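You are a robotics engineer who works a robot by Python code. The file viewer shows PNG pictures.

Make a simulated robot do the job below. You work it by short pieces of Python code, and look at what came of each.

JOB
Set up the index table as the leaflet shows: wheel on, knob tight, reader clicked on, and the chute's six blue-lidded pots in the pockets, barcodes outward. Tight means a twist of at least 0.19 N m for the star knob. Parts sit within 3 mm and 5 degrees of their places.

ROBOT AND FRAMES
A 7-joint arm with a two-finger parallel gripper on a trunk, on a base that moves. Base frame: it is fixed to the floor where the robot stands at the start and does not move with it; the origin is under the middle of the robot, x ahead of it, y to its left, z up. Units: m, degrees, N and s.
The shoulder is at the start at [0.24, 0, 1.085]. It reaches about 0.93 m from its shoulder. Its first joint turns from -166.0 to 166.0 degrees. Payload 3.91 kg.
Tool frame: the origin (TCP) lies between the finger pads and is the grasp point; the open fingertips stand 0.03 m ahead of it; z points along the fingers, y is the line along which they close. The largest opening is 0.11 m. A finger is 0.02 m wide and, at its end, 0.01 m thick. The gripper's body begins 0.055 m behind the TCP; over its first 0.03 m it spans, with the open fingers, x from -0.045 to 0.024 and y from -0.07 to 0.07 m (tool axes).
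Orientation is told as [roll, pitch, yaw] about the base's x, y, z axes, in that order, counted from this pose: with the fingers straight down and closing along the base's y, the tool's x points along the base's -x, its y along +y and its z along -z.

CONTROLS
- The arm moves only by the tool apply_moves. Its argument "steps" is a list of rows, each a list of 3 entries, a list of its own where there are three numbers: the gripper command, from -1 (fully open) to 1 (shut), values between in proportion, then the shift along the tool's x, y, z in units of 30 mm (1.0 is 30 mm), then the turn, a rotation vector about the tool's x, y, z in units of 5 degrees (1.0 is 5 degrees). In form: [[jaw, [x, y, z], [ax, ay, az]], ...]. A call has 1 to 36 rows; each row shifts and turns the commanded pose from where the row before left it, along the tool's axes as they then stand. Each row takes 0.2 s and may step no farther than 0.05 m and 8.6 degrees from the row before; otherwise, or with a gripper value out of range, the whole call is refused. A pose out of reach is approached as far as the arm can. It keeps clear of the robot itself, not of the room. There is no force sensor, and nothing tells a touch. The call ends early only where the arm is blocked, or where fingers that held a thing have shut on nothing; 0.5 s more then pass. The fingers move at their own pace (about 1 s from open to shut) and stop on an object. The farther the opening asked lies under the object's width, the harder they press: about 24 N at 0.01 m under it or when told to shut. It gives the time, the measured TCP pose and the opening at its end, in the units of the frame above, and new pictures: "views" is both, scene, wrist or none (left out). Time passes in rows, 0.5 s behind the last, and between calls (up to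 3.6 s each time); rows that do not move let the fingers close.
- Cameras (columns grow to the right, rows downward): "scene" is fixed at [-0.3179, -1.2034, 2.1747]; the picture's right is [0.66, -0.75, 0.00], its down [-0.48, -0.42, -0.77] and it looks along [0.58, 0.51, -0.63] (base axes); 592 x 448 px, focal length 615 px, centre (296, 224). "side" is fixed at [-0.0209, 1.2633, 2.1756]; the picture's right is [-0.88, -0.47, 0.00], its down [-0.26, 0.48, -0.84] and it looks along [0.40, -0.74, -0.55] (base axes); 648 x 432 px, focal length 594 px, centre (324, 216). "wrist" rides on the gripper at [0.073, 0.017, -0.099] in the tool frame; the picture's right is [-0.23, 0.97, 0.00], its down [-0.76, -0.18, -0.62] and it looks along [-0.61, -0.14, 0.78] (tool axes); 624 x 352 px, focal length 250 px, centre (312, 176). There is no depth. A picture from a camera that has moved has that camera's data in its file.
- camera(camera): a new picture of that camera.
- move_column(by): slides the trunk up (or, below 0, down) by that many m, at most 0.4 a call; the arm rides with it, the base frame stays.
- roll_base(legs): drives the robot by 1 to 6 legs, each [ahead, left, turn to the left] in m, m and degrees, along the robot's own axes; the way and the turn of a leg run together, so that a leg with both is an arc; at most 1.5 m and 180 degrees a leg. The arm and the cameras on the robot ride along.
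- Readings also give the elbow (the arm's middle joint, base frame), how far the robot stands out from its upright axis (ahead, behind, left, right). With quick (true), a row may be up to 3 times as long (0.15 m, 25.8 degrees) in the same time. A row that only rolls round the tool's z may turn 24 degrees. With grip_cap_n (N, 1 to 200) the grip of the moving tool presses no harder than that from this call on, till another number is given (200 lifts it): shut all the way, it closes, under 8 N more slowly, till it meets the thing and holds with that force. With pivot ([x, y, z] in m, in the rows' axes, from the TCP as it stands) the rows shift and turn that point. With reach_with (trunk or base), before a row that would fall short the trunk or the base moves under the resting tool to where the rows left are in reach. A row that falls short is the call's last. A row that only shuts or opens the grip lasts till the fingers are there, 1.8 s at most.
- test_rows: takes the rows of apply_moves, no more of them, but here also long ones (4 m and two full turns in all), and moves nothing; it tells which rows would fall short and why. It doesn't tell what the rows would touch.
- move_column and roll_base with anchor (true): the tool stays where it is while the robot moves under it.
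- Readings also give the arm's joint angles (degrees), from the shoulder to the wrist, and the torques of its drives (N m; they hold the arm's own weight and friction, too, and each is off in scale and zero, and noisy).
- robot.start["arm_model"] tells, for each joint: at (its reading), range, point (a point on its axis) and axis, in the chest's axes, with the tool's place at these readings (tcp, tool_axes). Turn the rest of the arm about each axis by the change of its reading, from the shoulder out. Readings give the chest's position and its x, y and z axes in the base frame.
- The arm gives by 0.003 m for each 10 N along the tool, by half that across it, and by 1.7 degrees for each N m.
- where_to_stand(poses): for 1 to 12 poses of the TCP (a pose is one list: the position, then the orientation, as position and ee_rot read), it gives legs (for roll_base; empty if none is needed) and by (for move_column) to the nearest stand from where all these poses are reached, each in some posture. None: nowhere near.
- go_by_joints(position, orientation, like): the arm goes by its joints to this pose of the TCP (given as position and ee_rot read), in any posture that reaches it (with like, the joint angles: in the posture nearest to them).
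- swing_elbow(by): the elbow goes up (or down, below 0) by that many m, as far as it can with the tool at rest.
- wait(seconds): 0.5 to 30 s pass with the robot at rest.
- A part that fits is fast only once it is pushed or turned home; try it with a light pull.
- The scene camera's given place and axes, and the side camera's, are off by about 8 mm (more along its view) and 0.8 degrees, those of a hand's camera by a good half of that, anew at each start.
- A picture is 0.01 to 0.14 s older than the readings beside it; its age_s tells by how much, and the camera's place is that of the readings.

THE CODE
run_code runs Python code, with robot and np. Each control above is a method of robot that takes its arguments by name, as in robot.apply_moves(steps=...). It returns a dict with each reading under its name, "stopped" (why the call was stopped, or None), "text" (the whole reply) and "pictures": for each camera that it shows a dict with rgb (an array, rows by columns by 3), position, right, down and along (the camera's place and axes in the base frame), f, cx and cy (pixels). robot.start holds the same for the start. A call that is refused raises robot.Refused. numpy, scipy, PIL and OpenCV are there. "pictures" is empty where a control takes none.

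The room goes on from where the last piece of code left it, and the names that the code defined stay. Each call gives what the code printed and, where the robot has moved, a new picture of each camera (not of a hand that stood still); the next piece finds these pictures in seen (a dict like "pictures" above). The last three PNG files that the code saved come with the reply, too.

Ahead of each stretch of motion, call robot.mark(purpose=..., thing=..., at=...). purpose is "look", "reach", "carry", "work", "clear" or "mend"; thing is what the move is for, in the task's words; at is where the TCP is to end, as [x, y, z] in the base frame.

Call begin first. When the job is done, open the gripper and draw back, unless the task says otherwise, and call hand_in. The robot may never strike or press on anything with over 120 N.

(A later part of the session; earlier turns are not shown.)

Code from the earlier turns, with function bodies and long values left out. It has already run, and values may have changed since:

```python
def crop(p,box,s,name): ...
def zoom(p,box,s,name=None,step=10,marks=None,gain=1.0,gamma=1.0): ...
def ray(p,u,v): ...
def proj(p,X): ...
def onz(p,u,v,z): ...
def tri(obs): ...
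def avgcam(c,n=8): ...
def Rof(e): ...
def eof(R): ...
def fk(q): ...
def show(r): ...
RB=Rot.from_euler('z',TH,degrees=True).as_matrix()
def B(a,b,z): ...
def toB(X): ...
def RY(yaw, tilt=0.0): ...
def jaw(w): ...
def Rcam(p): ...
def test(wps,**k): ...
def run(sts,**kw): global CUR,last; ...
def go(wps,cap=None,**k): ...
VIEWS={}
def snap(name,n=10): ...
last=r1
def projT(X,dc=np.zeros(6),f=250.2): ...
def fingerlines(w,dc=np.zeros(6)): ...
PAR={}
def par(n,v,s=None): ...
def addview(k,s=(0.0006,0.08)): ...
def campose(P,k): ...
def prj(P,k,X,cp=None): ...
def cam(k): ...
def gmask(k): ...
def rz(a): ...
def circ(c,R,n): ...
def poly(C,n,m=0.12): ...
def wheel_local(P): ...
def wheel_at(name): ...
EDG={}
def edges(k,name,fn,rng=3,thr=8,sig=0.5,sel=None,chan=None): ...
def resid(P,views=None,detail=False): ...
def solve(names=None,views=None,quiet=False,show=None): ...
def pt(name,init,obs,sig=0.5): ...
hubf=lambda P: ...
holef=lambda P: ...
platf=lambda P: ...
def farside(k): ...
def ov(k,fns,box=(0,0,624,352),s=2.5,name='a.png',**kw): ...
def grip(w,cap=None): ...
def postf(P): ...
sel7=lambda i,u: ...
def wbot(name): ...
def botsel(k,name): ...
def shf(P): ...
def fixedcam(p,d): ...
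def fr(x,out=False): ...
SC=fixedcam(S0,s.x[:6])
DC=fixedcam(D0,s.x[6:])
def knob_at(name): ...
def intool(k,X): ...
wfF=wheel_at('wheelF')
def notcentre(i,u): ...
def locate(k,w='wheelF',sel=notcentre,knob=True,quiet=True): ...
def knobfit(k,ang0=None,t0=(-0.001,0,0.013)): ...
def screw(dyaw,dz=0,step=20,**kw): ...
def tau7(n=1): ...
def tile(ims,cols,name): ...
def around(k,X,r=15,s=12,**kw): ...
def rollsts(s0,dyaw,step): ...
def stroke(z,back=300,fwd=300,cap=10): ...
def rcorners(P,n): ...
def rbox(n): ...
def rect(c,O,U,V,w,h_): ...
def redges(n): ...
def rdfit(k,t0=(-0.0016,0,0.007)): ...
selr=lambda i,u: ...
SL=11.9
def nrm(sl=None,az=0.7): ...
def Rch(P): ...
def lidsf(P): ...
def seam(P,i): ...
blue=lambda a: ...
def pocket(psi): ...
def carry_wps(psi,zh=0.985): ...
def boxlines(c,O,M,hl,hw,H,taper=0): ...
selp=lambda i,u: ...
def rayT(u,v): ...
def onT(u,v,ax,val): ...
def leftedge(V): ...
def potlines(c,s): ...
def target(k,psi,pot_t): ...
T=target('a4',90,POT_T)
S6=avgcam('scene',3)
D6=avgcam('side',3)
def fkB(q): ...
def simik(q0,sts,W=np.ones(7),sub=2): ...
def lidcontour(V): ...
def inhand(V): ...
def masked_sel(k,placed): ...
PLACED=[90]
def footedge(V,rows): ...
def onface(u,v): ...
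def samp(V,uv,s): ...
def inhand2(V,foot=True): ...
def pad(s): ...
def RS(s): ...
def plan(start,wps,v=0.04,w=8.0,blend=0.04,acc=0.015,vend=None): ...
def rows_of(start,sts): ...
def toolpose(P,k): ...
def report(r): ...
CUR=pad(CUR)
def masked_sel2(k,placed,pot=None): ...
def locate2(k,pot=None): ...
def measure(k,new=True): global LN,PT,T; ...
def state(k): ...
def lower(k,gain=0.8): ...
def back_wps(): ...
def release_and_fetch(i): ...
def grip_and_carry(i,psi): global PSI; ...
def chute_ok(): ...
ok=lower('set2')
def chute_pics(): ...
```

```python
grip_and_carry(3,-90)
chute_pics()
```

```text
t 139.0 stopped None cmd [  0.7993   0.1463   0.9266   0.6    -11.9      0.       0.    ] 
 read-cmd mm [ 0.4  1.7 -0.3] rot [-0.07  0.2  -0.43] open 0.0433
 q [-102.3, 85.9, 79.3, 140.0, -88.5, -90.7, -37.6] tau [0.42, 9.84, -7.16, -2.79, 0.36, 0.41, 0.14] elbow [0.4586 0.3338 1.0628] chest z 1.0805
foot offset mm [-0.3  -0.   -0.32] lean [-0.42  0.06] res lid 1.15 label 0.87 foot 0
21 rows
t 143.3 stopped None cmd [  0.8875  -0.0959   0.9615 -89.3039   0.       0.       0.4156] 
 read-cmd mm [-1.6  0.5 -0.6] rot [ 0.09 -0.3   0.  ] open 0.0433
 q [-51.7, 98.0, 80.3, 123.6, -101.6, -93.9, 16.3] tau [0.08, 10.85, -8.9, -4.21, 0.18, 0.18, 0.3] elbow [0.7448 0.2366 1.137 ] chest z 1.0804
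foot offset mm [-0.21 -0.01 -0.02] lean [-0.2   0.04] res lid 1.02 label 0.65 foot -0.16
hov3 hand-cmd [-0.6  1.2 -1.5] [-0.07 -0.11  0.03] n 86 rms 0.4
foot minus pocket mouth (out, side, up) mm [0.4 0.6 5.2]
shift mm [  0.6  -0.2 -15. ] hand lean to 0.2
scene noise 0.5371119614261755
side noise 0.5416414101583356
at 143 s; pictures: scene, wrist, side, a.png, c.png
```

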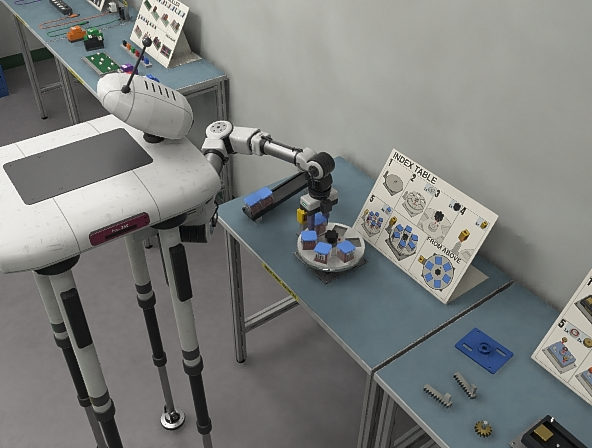

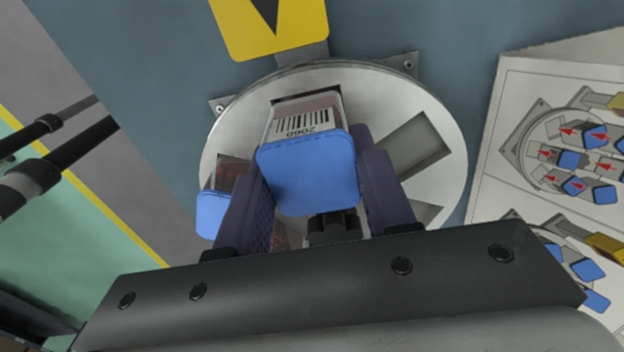

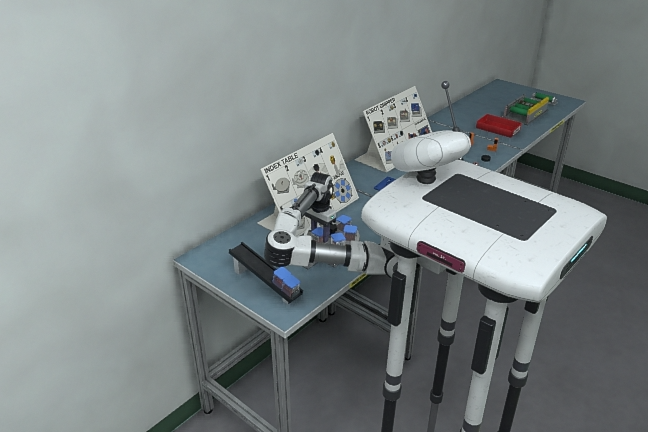

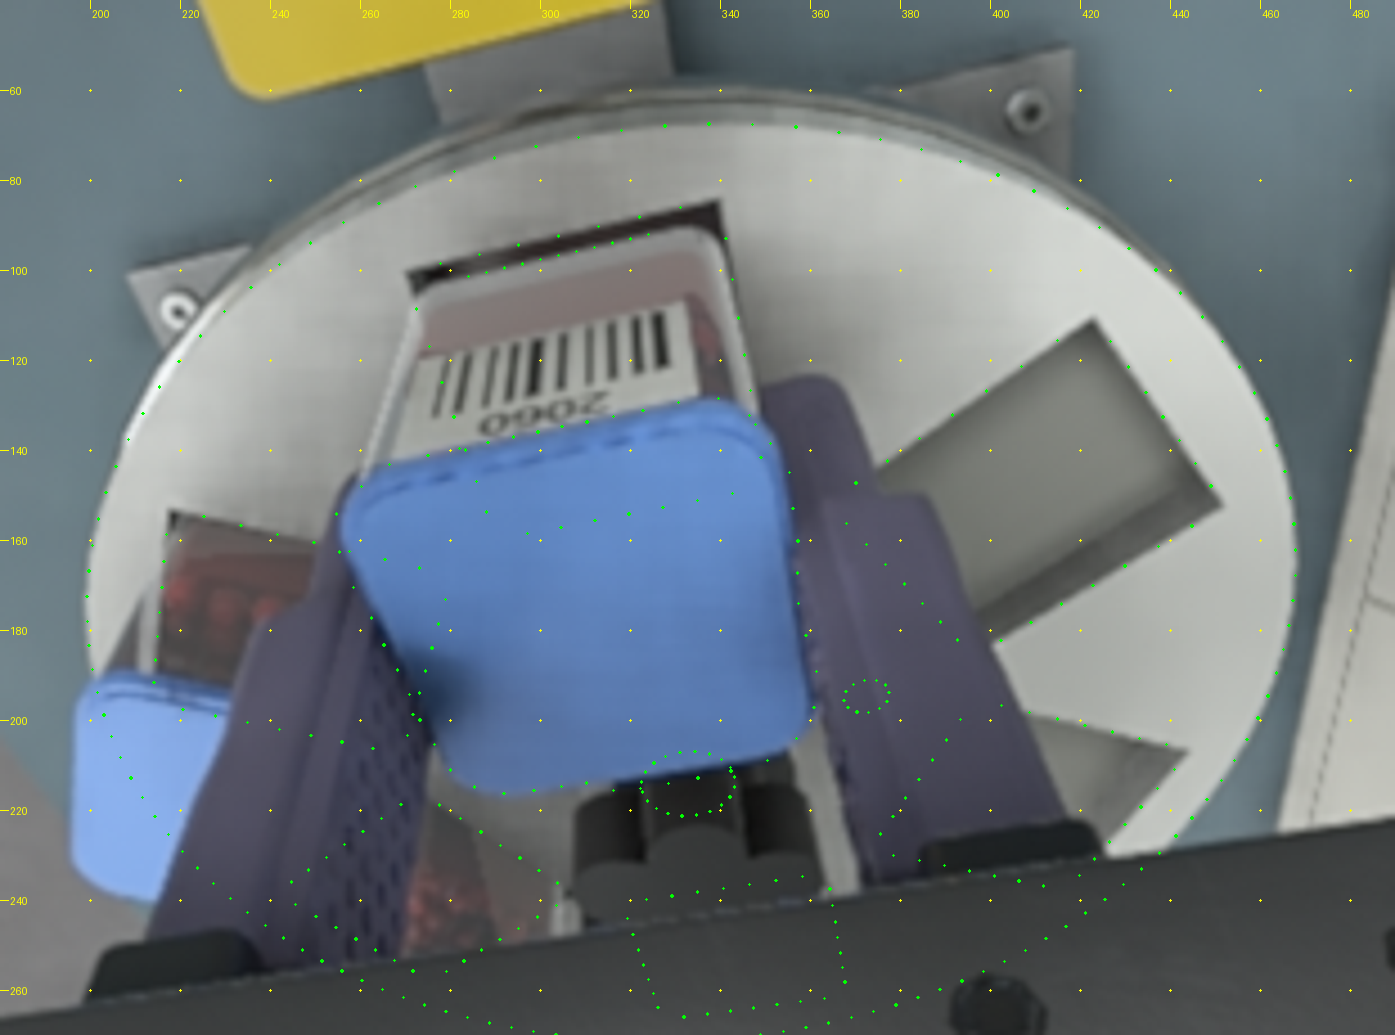

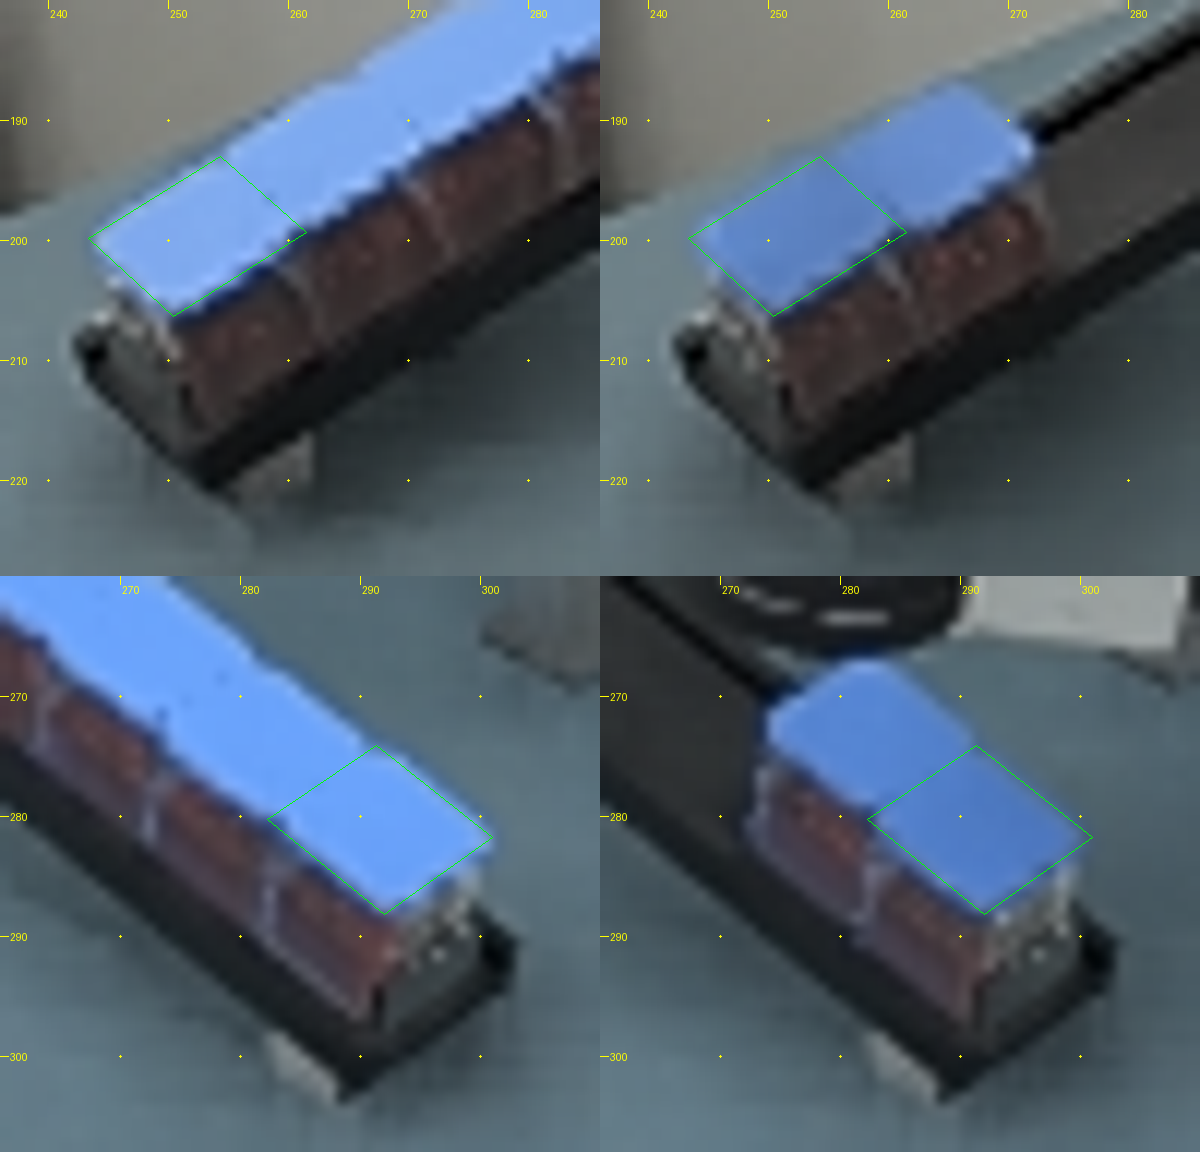

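```python
T[2]-=0.0004
ok=lower('set3')
if ok: release_and_fetch(4)
```

```text
t 144.6 stopped None cmd [  0.8879  -0.096    0.9523 -89.3039   0.       0.       0.204 ] 
 read-cmd mm [-2.1 -0.1  1.7] rot [-0.1 -0.  -0.1] open 0.0433
 q [-51.8, 97.2, 81.1, 123.6, -100.9, -93.4, 16.4] tau [0.04, 10.96, -8.47, -3.79, 0.17, 0.42, 0.15] elbow [0.7484 0.2329 1.1306] chest z 1.0804
foot offset mm [-0.31 -0.06 -0.03] lean [-0.27  0.09] res lid 0.76 label 0.89 foot 0
set3i hand-cmd [-0.5  1.4  0.2] [-0.08 -0.05  0.02] n 75 rms 0.39
foot minus pocket mouth (out, side, up) mm [ 0.2  0.1 -2.3] lean left -0.1
t 145.5 stopped None cmd [  0.8879  -0.096    0.9455 -89.3039   0.       0.       0.204 ] 
 read-cmd mm [-0.5  0.3  0.1] rot [-0.2 -0.  -0.1] open 0.0433
 q [-51.8, 96.6, 82.0, 123.7, -100.0, -93.0, 16.5] tau [0.86, 11.46, -8.42, -4.25, 0.35, 0.36, 0.13] elbow [0.7487 0.2353 1.1268] chest z 1.0804
foot offset mm [-0.15 -0.09  0.21] lean [0.02 0.12] res lid 1.17 label 0.98 foot 0
set3 hand-cmd [ 0.2  1.6 -0.1] [-0.11 -0.04 -0.  ] n 70 rms 0.39
foot minus pocket mouth (out, side, up) mm [ 0.5 -0.5 -9.6] lean left 0.2
t 146.3 stopped None cmd [  0.8879  -0.096    0.9455 -89.3039   0.       0.057    0.204 ] 
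 read-cmd mm [-0.4  0.3  0.1] rot [-0.2 -0.  -0.1] open 0.0571
 q [-51.8, 96.6, 82.0, 123.7, -100.0, -93.0, 16.5] tau [0.25, 10.9, -8.84, -3.54, 0.27, 0.24, 0.17] elbow [0.7487 0.2353 1.1268] chest z 1.0804
t 150.4 stopped None cmd [  0.7993   0.1463   0.9266   0.6    -11.9      0.066    0.    ] 
 read-cmd mm [-0.2  0.5 -2.1] rot [ 0.03 -0.1  -0.21] open 0.0661
 q [-103.3, 90.6, 81.4, 140.3, -89.8, -85.4, -37.8] tau [0.0, 9.53, -7.89, -2.66, 0.39, 0.45, 0.25] elbow [0.4505 0.3373 1.0922] chest z 1.0813
foot offset mm [-0.44 -0.41 -0.56] lean [-0.34  0.6 ] res lid 1.93 label 0.89 foot 0
at 150 s; pictures: scene, wrist, side, b.png, a.png
```

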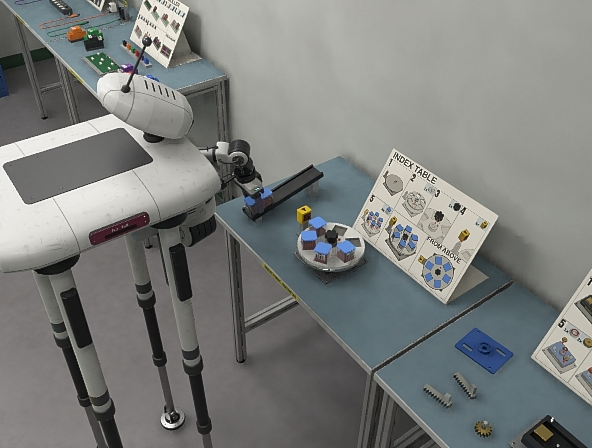

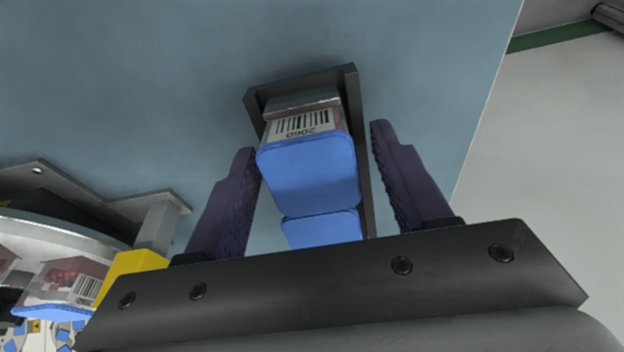

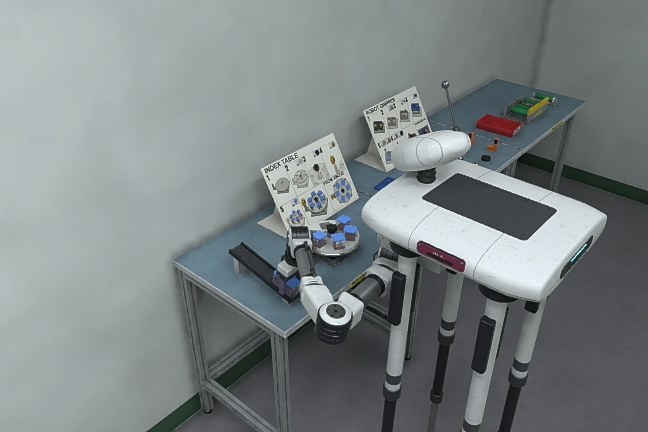

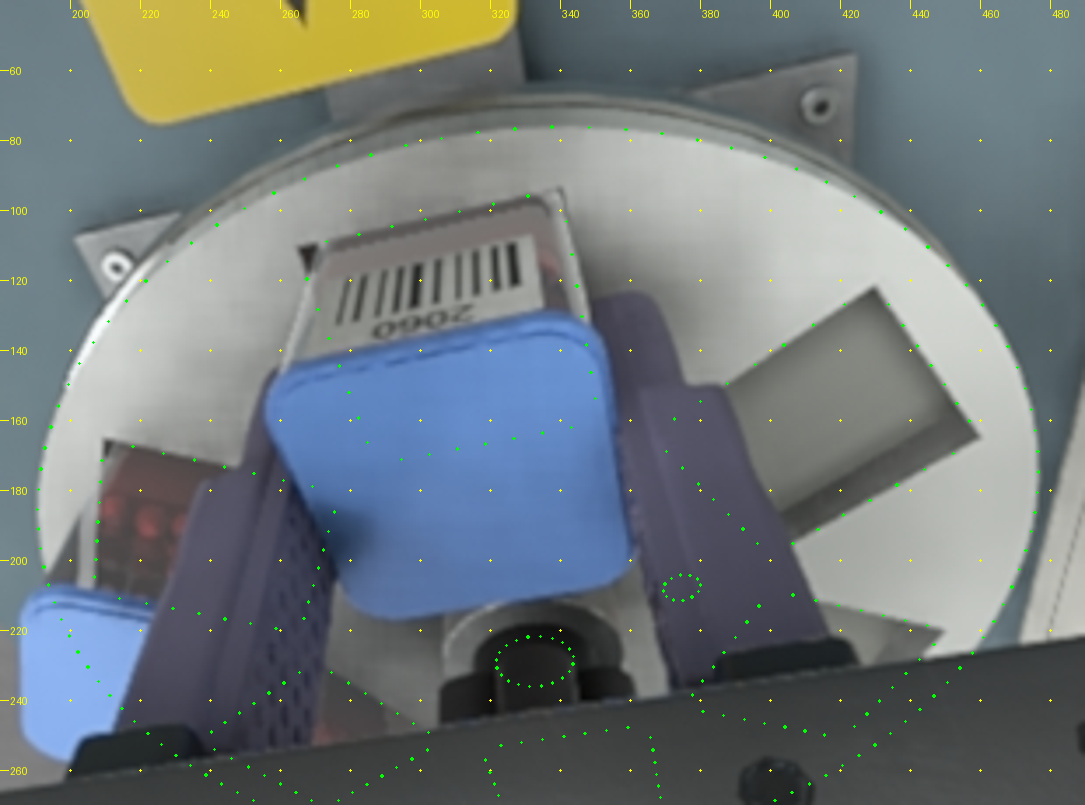

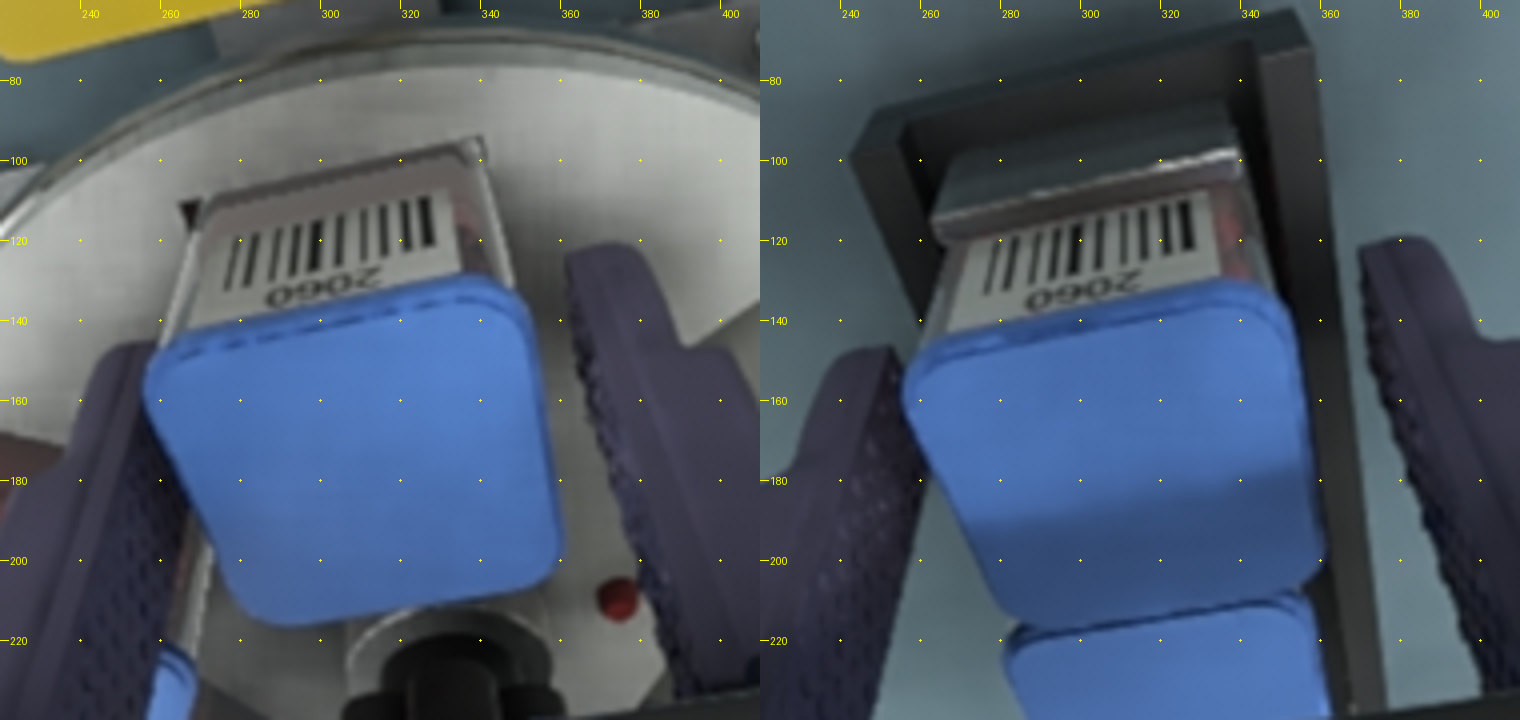

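```python
grip_and_carry(4,-150)
chute_pics()
```

```text
t 152.0 stopped None cmd [  0.7993   0.1463   0.9266   0.6    -11.9      0.       0.    ] 
 read-cmd mm [-0.3  0.4 -2. ] rot [ 0.03 -0.1  -0.21] open 0.0429
 q [-103.3, 90.6, 81.4, 140.3, -89.8, -85.4, -37.8] tau [0.55, 9.85, -7.41, -2.94, 0.33, 0.45, 0.24] elbow [0.4505 0.3373 1.0922] chest z 1.0813
foot offset mm [-0.71 -0.09 -0.99] lean [-0.33  0.16] res lid 1.34 label 0.83 foot 0
28 rows
t 157.9 stopped None cmd [   0.9454   -0.128     0.9609 -149.3039    0.        0.        0.3313] 
 read-cmd mm [-2.3  0.   0.4] rot [-0.1  -0.02  0.  ] open 0.0429
 q [-43.1, 99.1, 83.2, 111.3, -100.6, -92.9, 80.1] tau [-0.45, 12.68, -9.23, -3.56, 0.23, 0.3, 0.19] elbow [0.7818 0.1956 1.1416] chest z 1.0796
foot offset mm [-0.54  0.03 -1.  ] lean [-0.15 -0.04] res lid 0.92 label 0.33 foot 0.45
hov4 hand-cmd [0.2 0.3 0.6] [-0.03  0.03 -0.02] n 76 rms 0.47
foot minus pocket mouth (out, side, up) mm [-0.5  0.2  7.6]
shift mm [  0.6   0.1 -17.4] hand lean to 0.15
scene noise 0.5368410628911985
side noise 0.5420760357127551
at 158 s; pictures: scene, wrist, side, a.png, c.png
```

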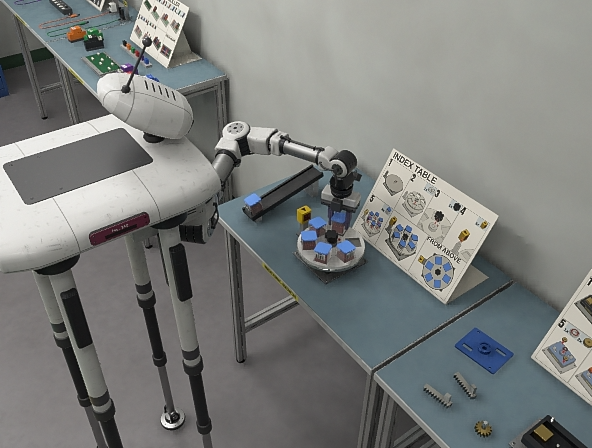

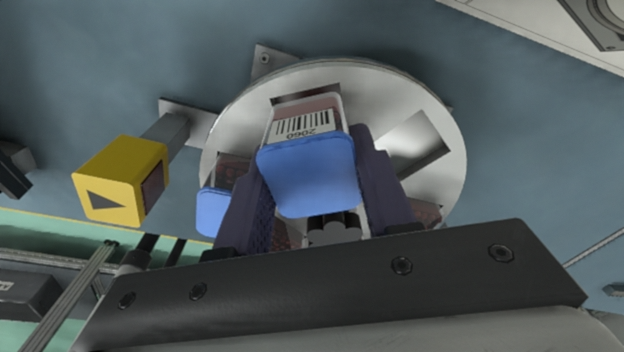

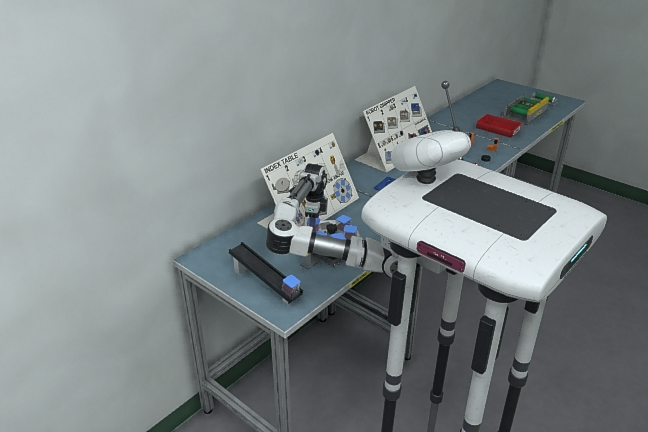

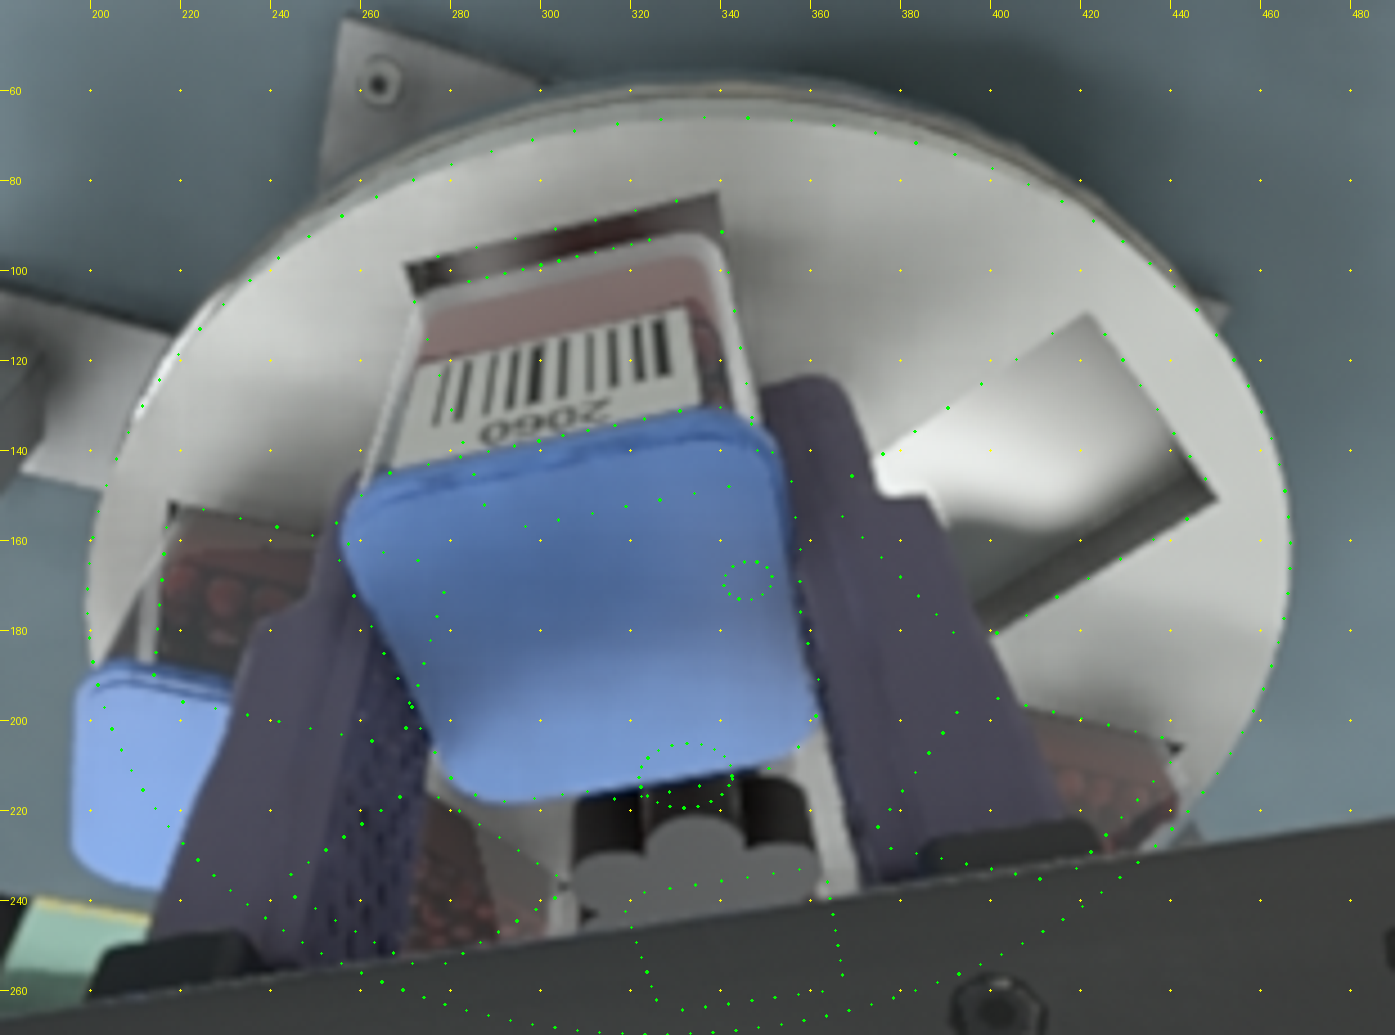

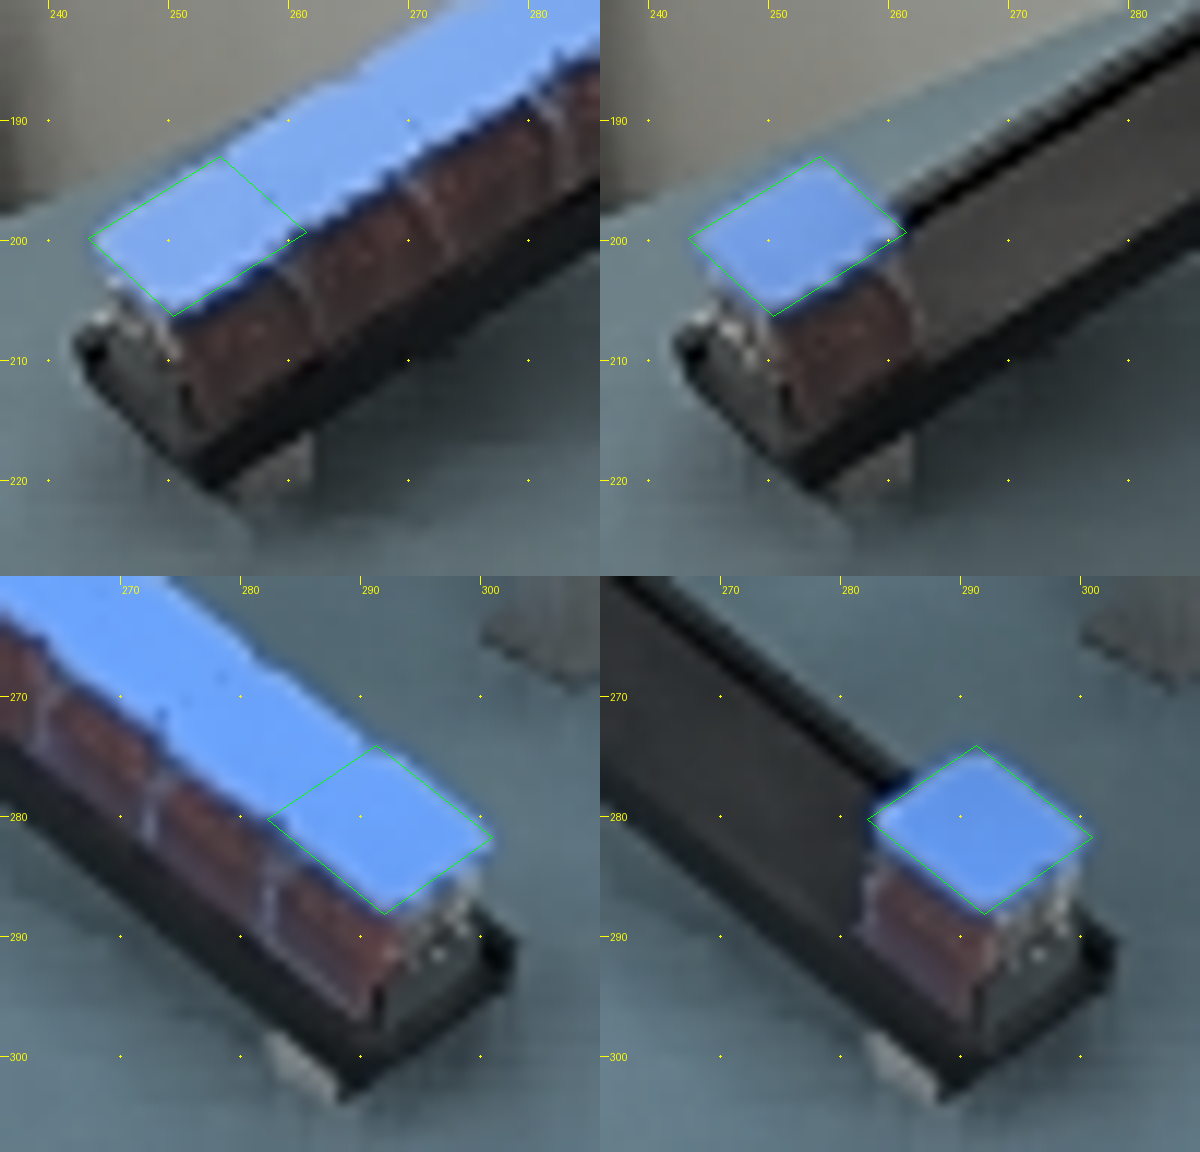

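```python
T[2]+=0.0003
ok=lower('set4')
if ok: release_and_fetch(5)
```

```text
t 159.1 stopped None cmd [   0.9459   -0.1279    0.95   -149.3039    0.        0.        0.1499] 
 read-cmd mm [-0.6 -0.3  0.3] rot [ 0.08 -0.13  0.  ] open 0.0429
 q [-42.9, 98.1, 84.3, 111.5, -99.3, -92.3, 80.0] tau [-0.07, 12.52, -8.78, -2.93, 0.22, 0.33, 0.23] elbow [0.7834 0.1903 1.1339] chest z 1.0796
foot offset mm [-0.54  0.02 -1.  ] lean [-0.17 -0.01] res lid 1.02 label 0.39 foot 0
set4i hand-cmd [ 0.7  0.2 -0.2] [ 0.02 -0.01  0.02] n 69 rms 0.51
foot minus pocket mouth (out, side, up) mm [ 0.3 -0.2 -4. ] lean left -0.0
t 160.0 stopped None cmd [   0.9459   -0.1279    0.9432 -149.3039    0.        0.        0.1499] 
 read-cmd mm [-1.8 -1.2  3.2] rot [ 0.04 -0.27  0.1 ] open 0.0429
 q [-43.0, 97.7, 84.7, 111.7, -98.7, -92.0, 79.9] tau [-0.43, 11.13, -7.58, -2.39, -0.02, 0.1, 0.13] elbow [0.7838 0.195  1.1315] chest z 1.0797
foot offset mm [-0.54  0.   -0.84] lean [-0.09 -0.01] res lid 1.21 label 0.37 foot 0
set4 hand-cmd [-0.4 -0.7  4.9] [ 0.24 -0.04  0.19] n 47 rms 1.02
foot minus pocket mouth (out, side, up) mm [-1.  -0.3 -6. ] lean left 0.1
at 160 s; pictures: scene, wrist, side, b.png
```

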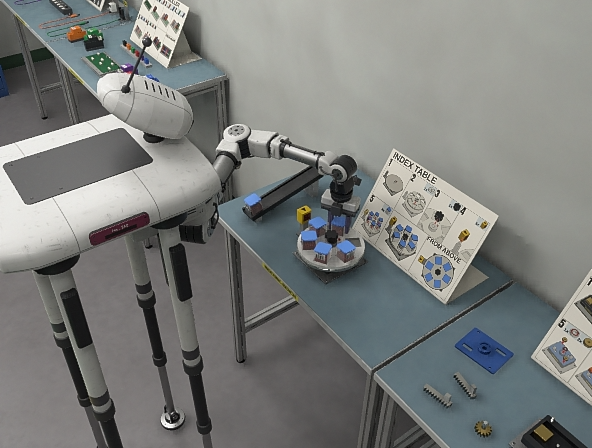

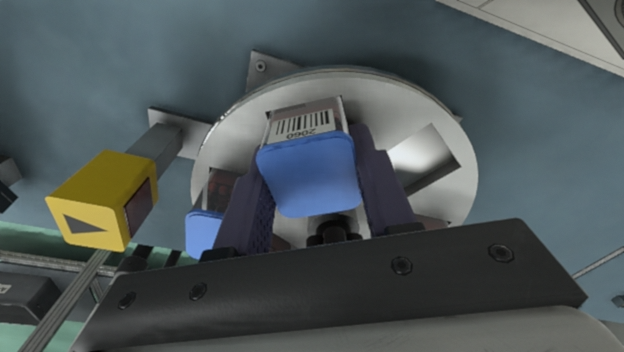

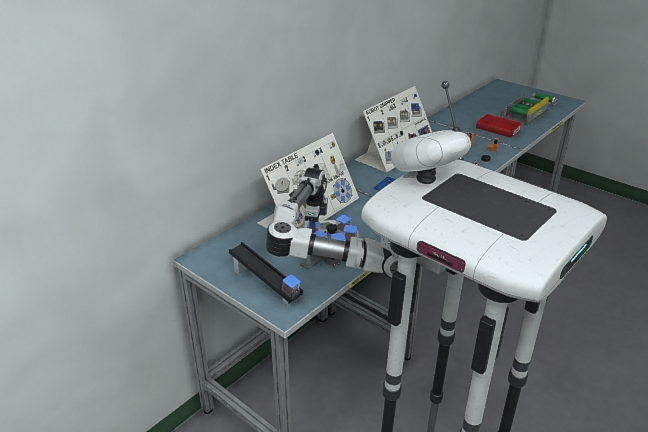

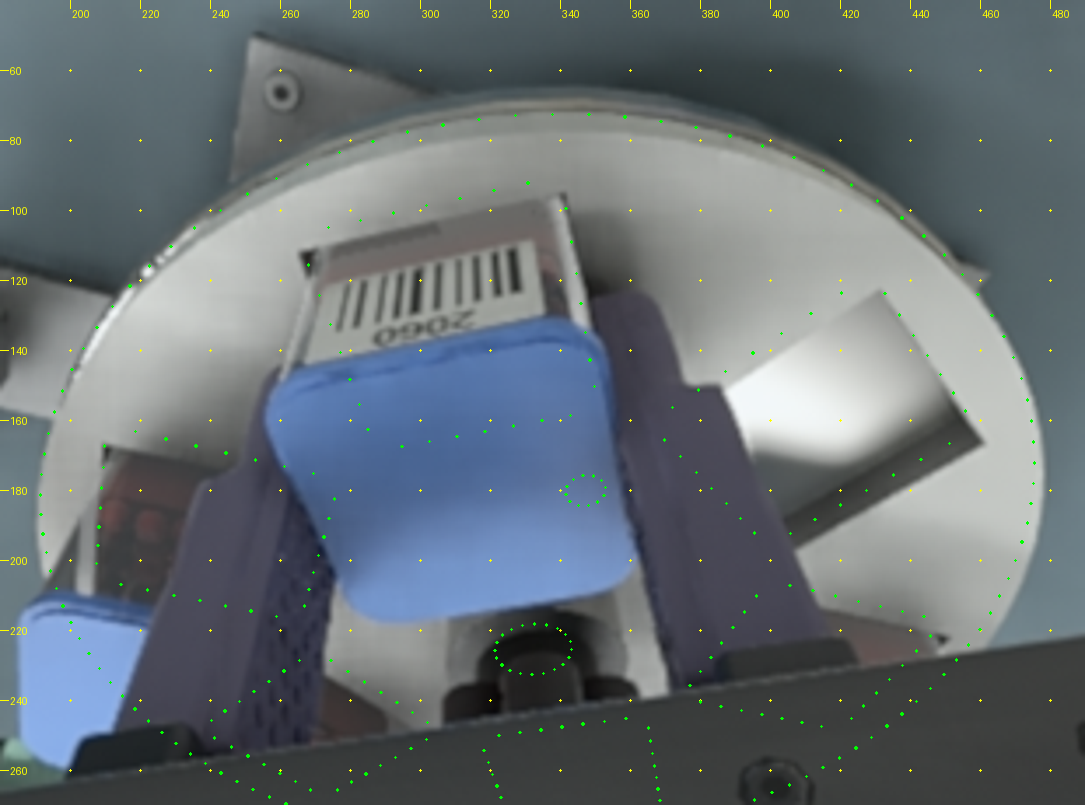

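```python
def locate2(k,pot=None):
    V=VIEWS[k];rd=toB(V['read']['position'])-V['cmd'][:3];best=None;m=0.0009*(RB.T@RS(V['cmd']))[:,0]
    for off in[rd,m,m+[0,0,rd[2]],m+[.0015,0,0],m-[.0015,0,0],m+[0,.0015,0],m-[0,.0015,0]]:
        addview(k,(0.004,0.15));PAR['v_'+k]=np.r_[off,0,0,0];sel=masked_sel2(k,PLACED,pot)
        for rng in(2.5,1.5,1.2):
            edges(k,'wheelF',wfF,rng=rng,sel=sel,thr=5);solve(['v_'+k],views=[k],quiet=True)
        rr=resid(PAR,[k],True)[(k,'wheelF')];sc=np.exp(-rr**2).sum()
        if best is None or sc>best[0]: best=(sc,PAR['v_'+k].copy(),EDG[(k,'wheelF')],rr)
    PAR['v_'+k]=best[1];EDG[(k,'wheelF')]=best[2];rr=best[3]
    print(k,'hand-cmd',np.round(best[1][:3]*1000,1),np.round(best[1][3:],2),'n',len(rr),'rms',np.sqrt((rr**2).mean()).round(2))
e,ln=state('set4')
if e[2]<-8.5: release_and_fetch(5)
```

```text
foot offset mm [-0.55 -0.   -0.84] lean [-0.09 -0.01] res lid 1.19 label 0.38 foot 0
set4 hand-cmd [0.8 0.1 1. ] [ 0.04  0.   -0.01] n 68 rms 0.52
foot minus pocket mouth (out, side, up) mm [ 0.4 -0.3 -9.8] lean left 0.1
t 160.8 stopped None cmd [   0.9459   -0.1279    0.9432 -149.3039    0.        0.057     0.1499] 
 read-cmd mm [-1.7 -0.5  0.7] rot [ 0.04 -0.27  0.1 ] open 0.0569
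 q [-43.1, 97.6, 84.8, 111.8, -98.6, -91.9, 79.9] tau [-0.17, 12.8, -9.31, -3.62, 0.28, 0.28, 0.22] elbow [0.7866 0.1958 1.1316] chest z 1.0796
t 166.3 stopped None cmd [  0.7993   0.1463   0.9266   0.6    -11.9      0.066    0.    ] 
 read-cmd mm [-1.1  1.2  1. ] rot [ 0.13 -0.4  -0.09] open 0.0658
 q [-104.9, 102.6, 85.1, 140.5, -94.4, -73.5, -37.7] tau [0.35, 9.08, -7.84, -4.42, 0.34, 0.42, 0.25] elbow [0.4438 0.3288 1.1604] chest z 1.0796
foot offset mm [-0.28 -0.4   1.77] lean [0.17 0.59] res lid 1.73 label 0.93 foot 0
at 166 s; pictures: scene, wrist, side, b.png, a.png
```

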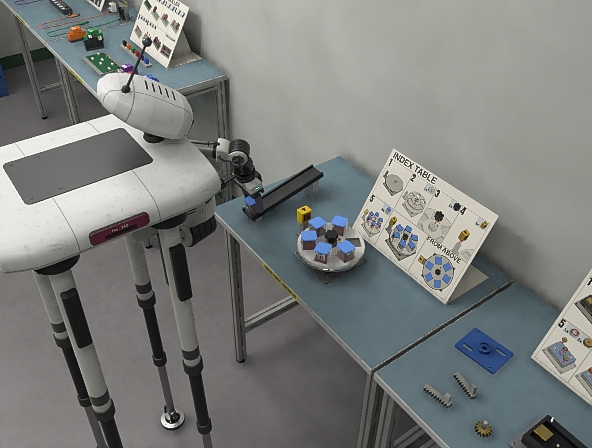

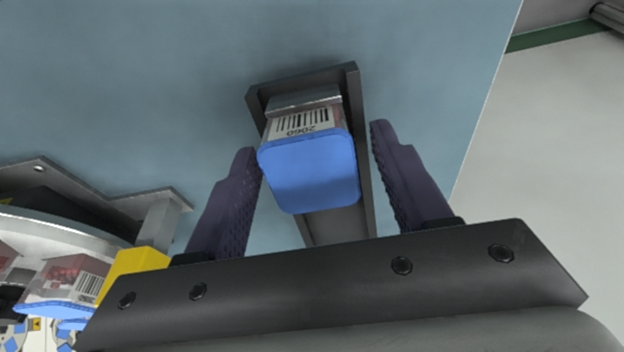

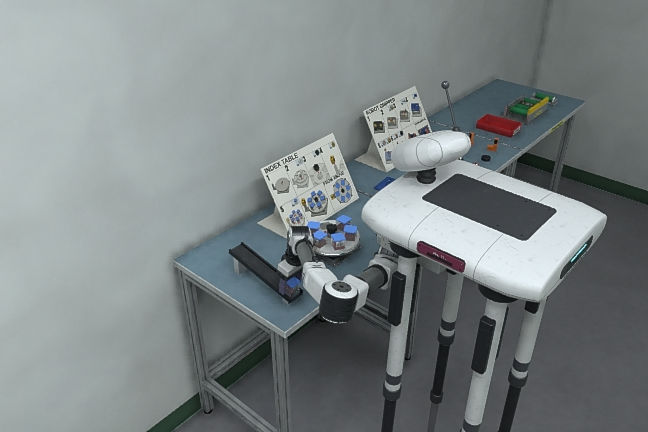

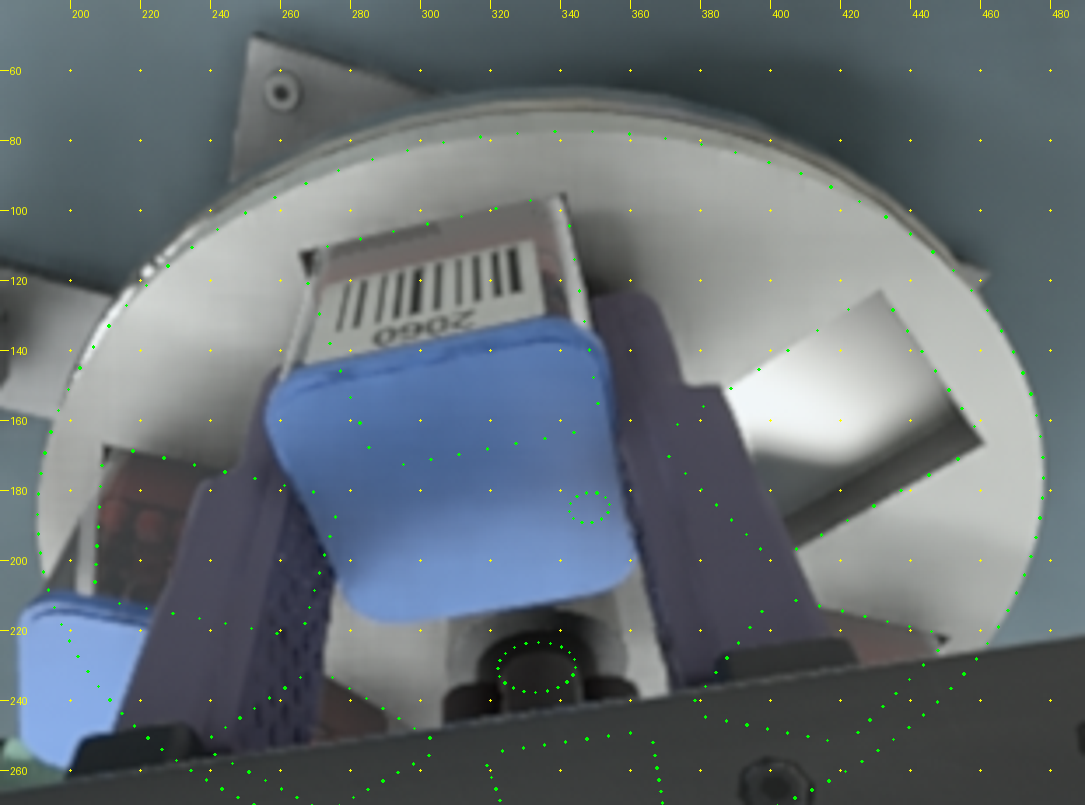

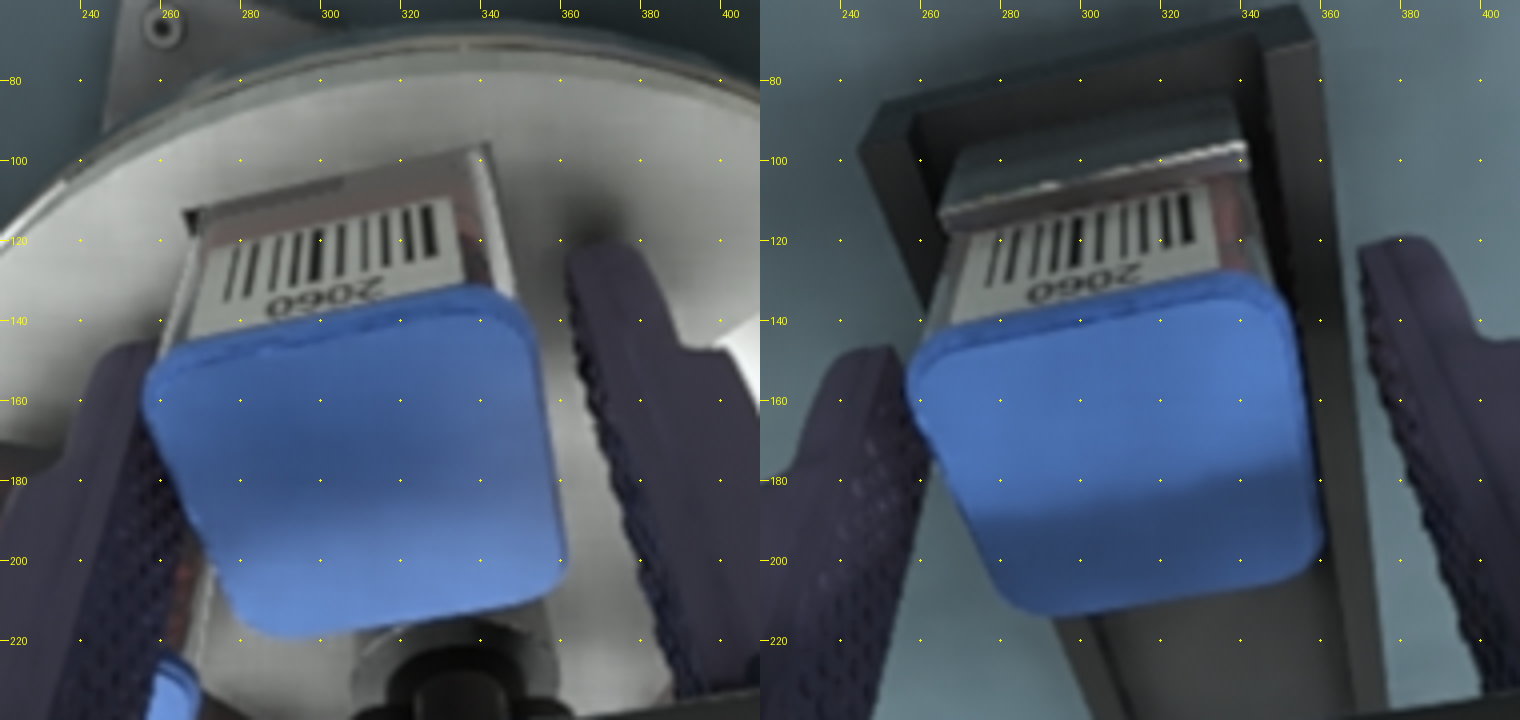

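```python
pk,yw=pocket(-210)
n=len(plan(CUR,[[*(CUR[:3]+0.115*nrm()),0.6,-SL,0],[pk[0],pk[1],1.04,yw,0,0],[pk[0],pk[1],0.962,yw,0,0]],blend=[0.04,0.03],w=8.45,acc=0.009,vend=0.007));print(n)
assert n<=35
grip_and_carry(5,-210)
```

```text
34
t 167.9 stopped None cmd [  0.7993   0.1463   0.9266   0.6    -11.9      0.       0.    ] 
 read-cmd mm [-1.   1.2  1. ] rot [ 0.13 -0.4  -0.09] open 0.043
 q [-104.9, 102.6, 85.1, 140.5, -94.4, -73.5, -37.7] tau [0.1, 9.27, -7.54, -3.97, 0.36, 0.41, 0.19] elbow [0.4438 0.3288 1.1604] chest z 1.0796
foot offset mm [-0.22  0.07  1.01] lean [0.18 0.07] res lid 1.3 label 0.87 foot 0
35 rows
t 175.0 stopped None cmd [   0.946    -0.1944    0.9629 -209.3039    0.        0.       -0.1758] 
 read-cmd mm [-2.6  0.3  2. ] rot [-0.1  -0.38 -0.1 ] open 0.043
 q [-32.8, 97.8, 82.6, 107.1, -99.3, -94.8, 134.2] tau [-0.1, 12.67, -8.94, -3.0, 0.24, 0.35, 0.23] elbow [0.8191 0.1422 1.135 ] chest z 1.0792
foot offset mm [0.05 0.12 0.56] lean [0.27 0.05] res lid 1.21 label 0.44 foot 0.56
hov5 hand-cmd [-0.5 -1.1  0.4] [ 0.1  -0.04  0.02] n 44 rms 0.67
foot minus pocket mouth (out, side, up) mm [-0.6 -1.2  7.8]
shift mm [  1.1   0.7 -17.6] hand lean to -0.27
at 175 s; pictures: scene, wrist, side, a.png
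```

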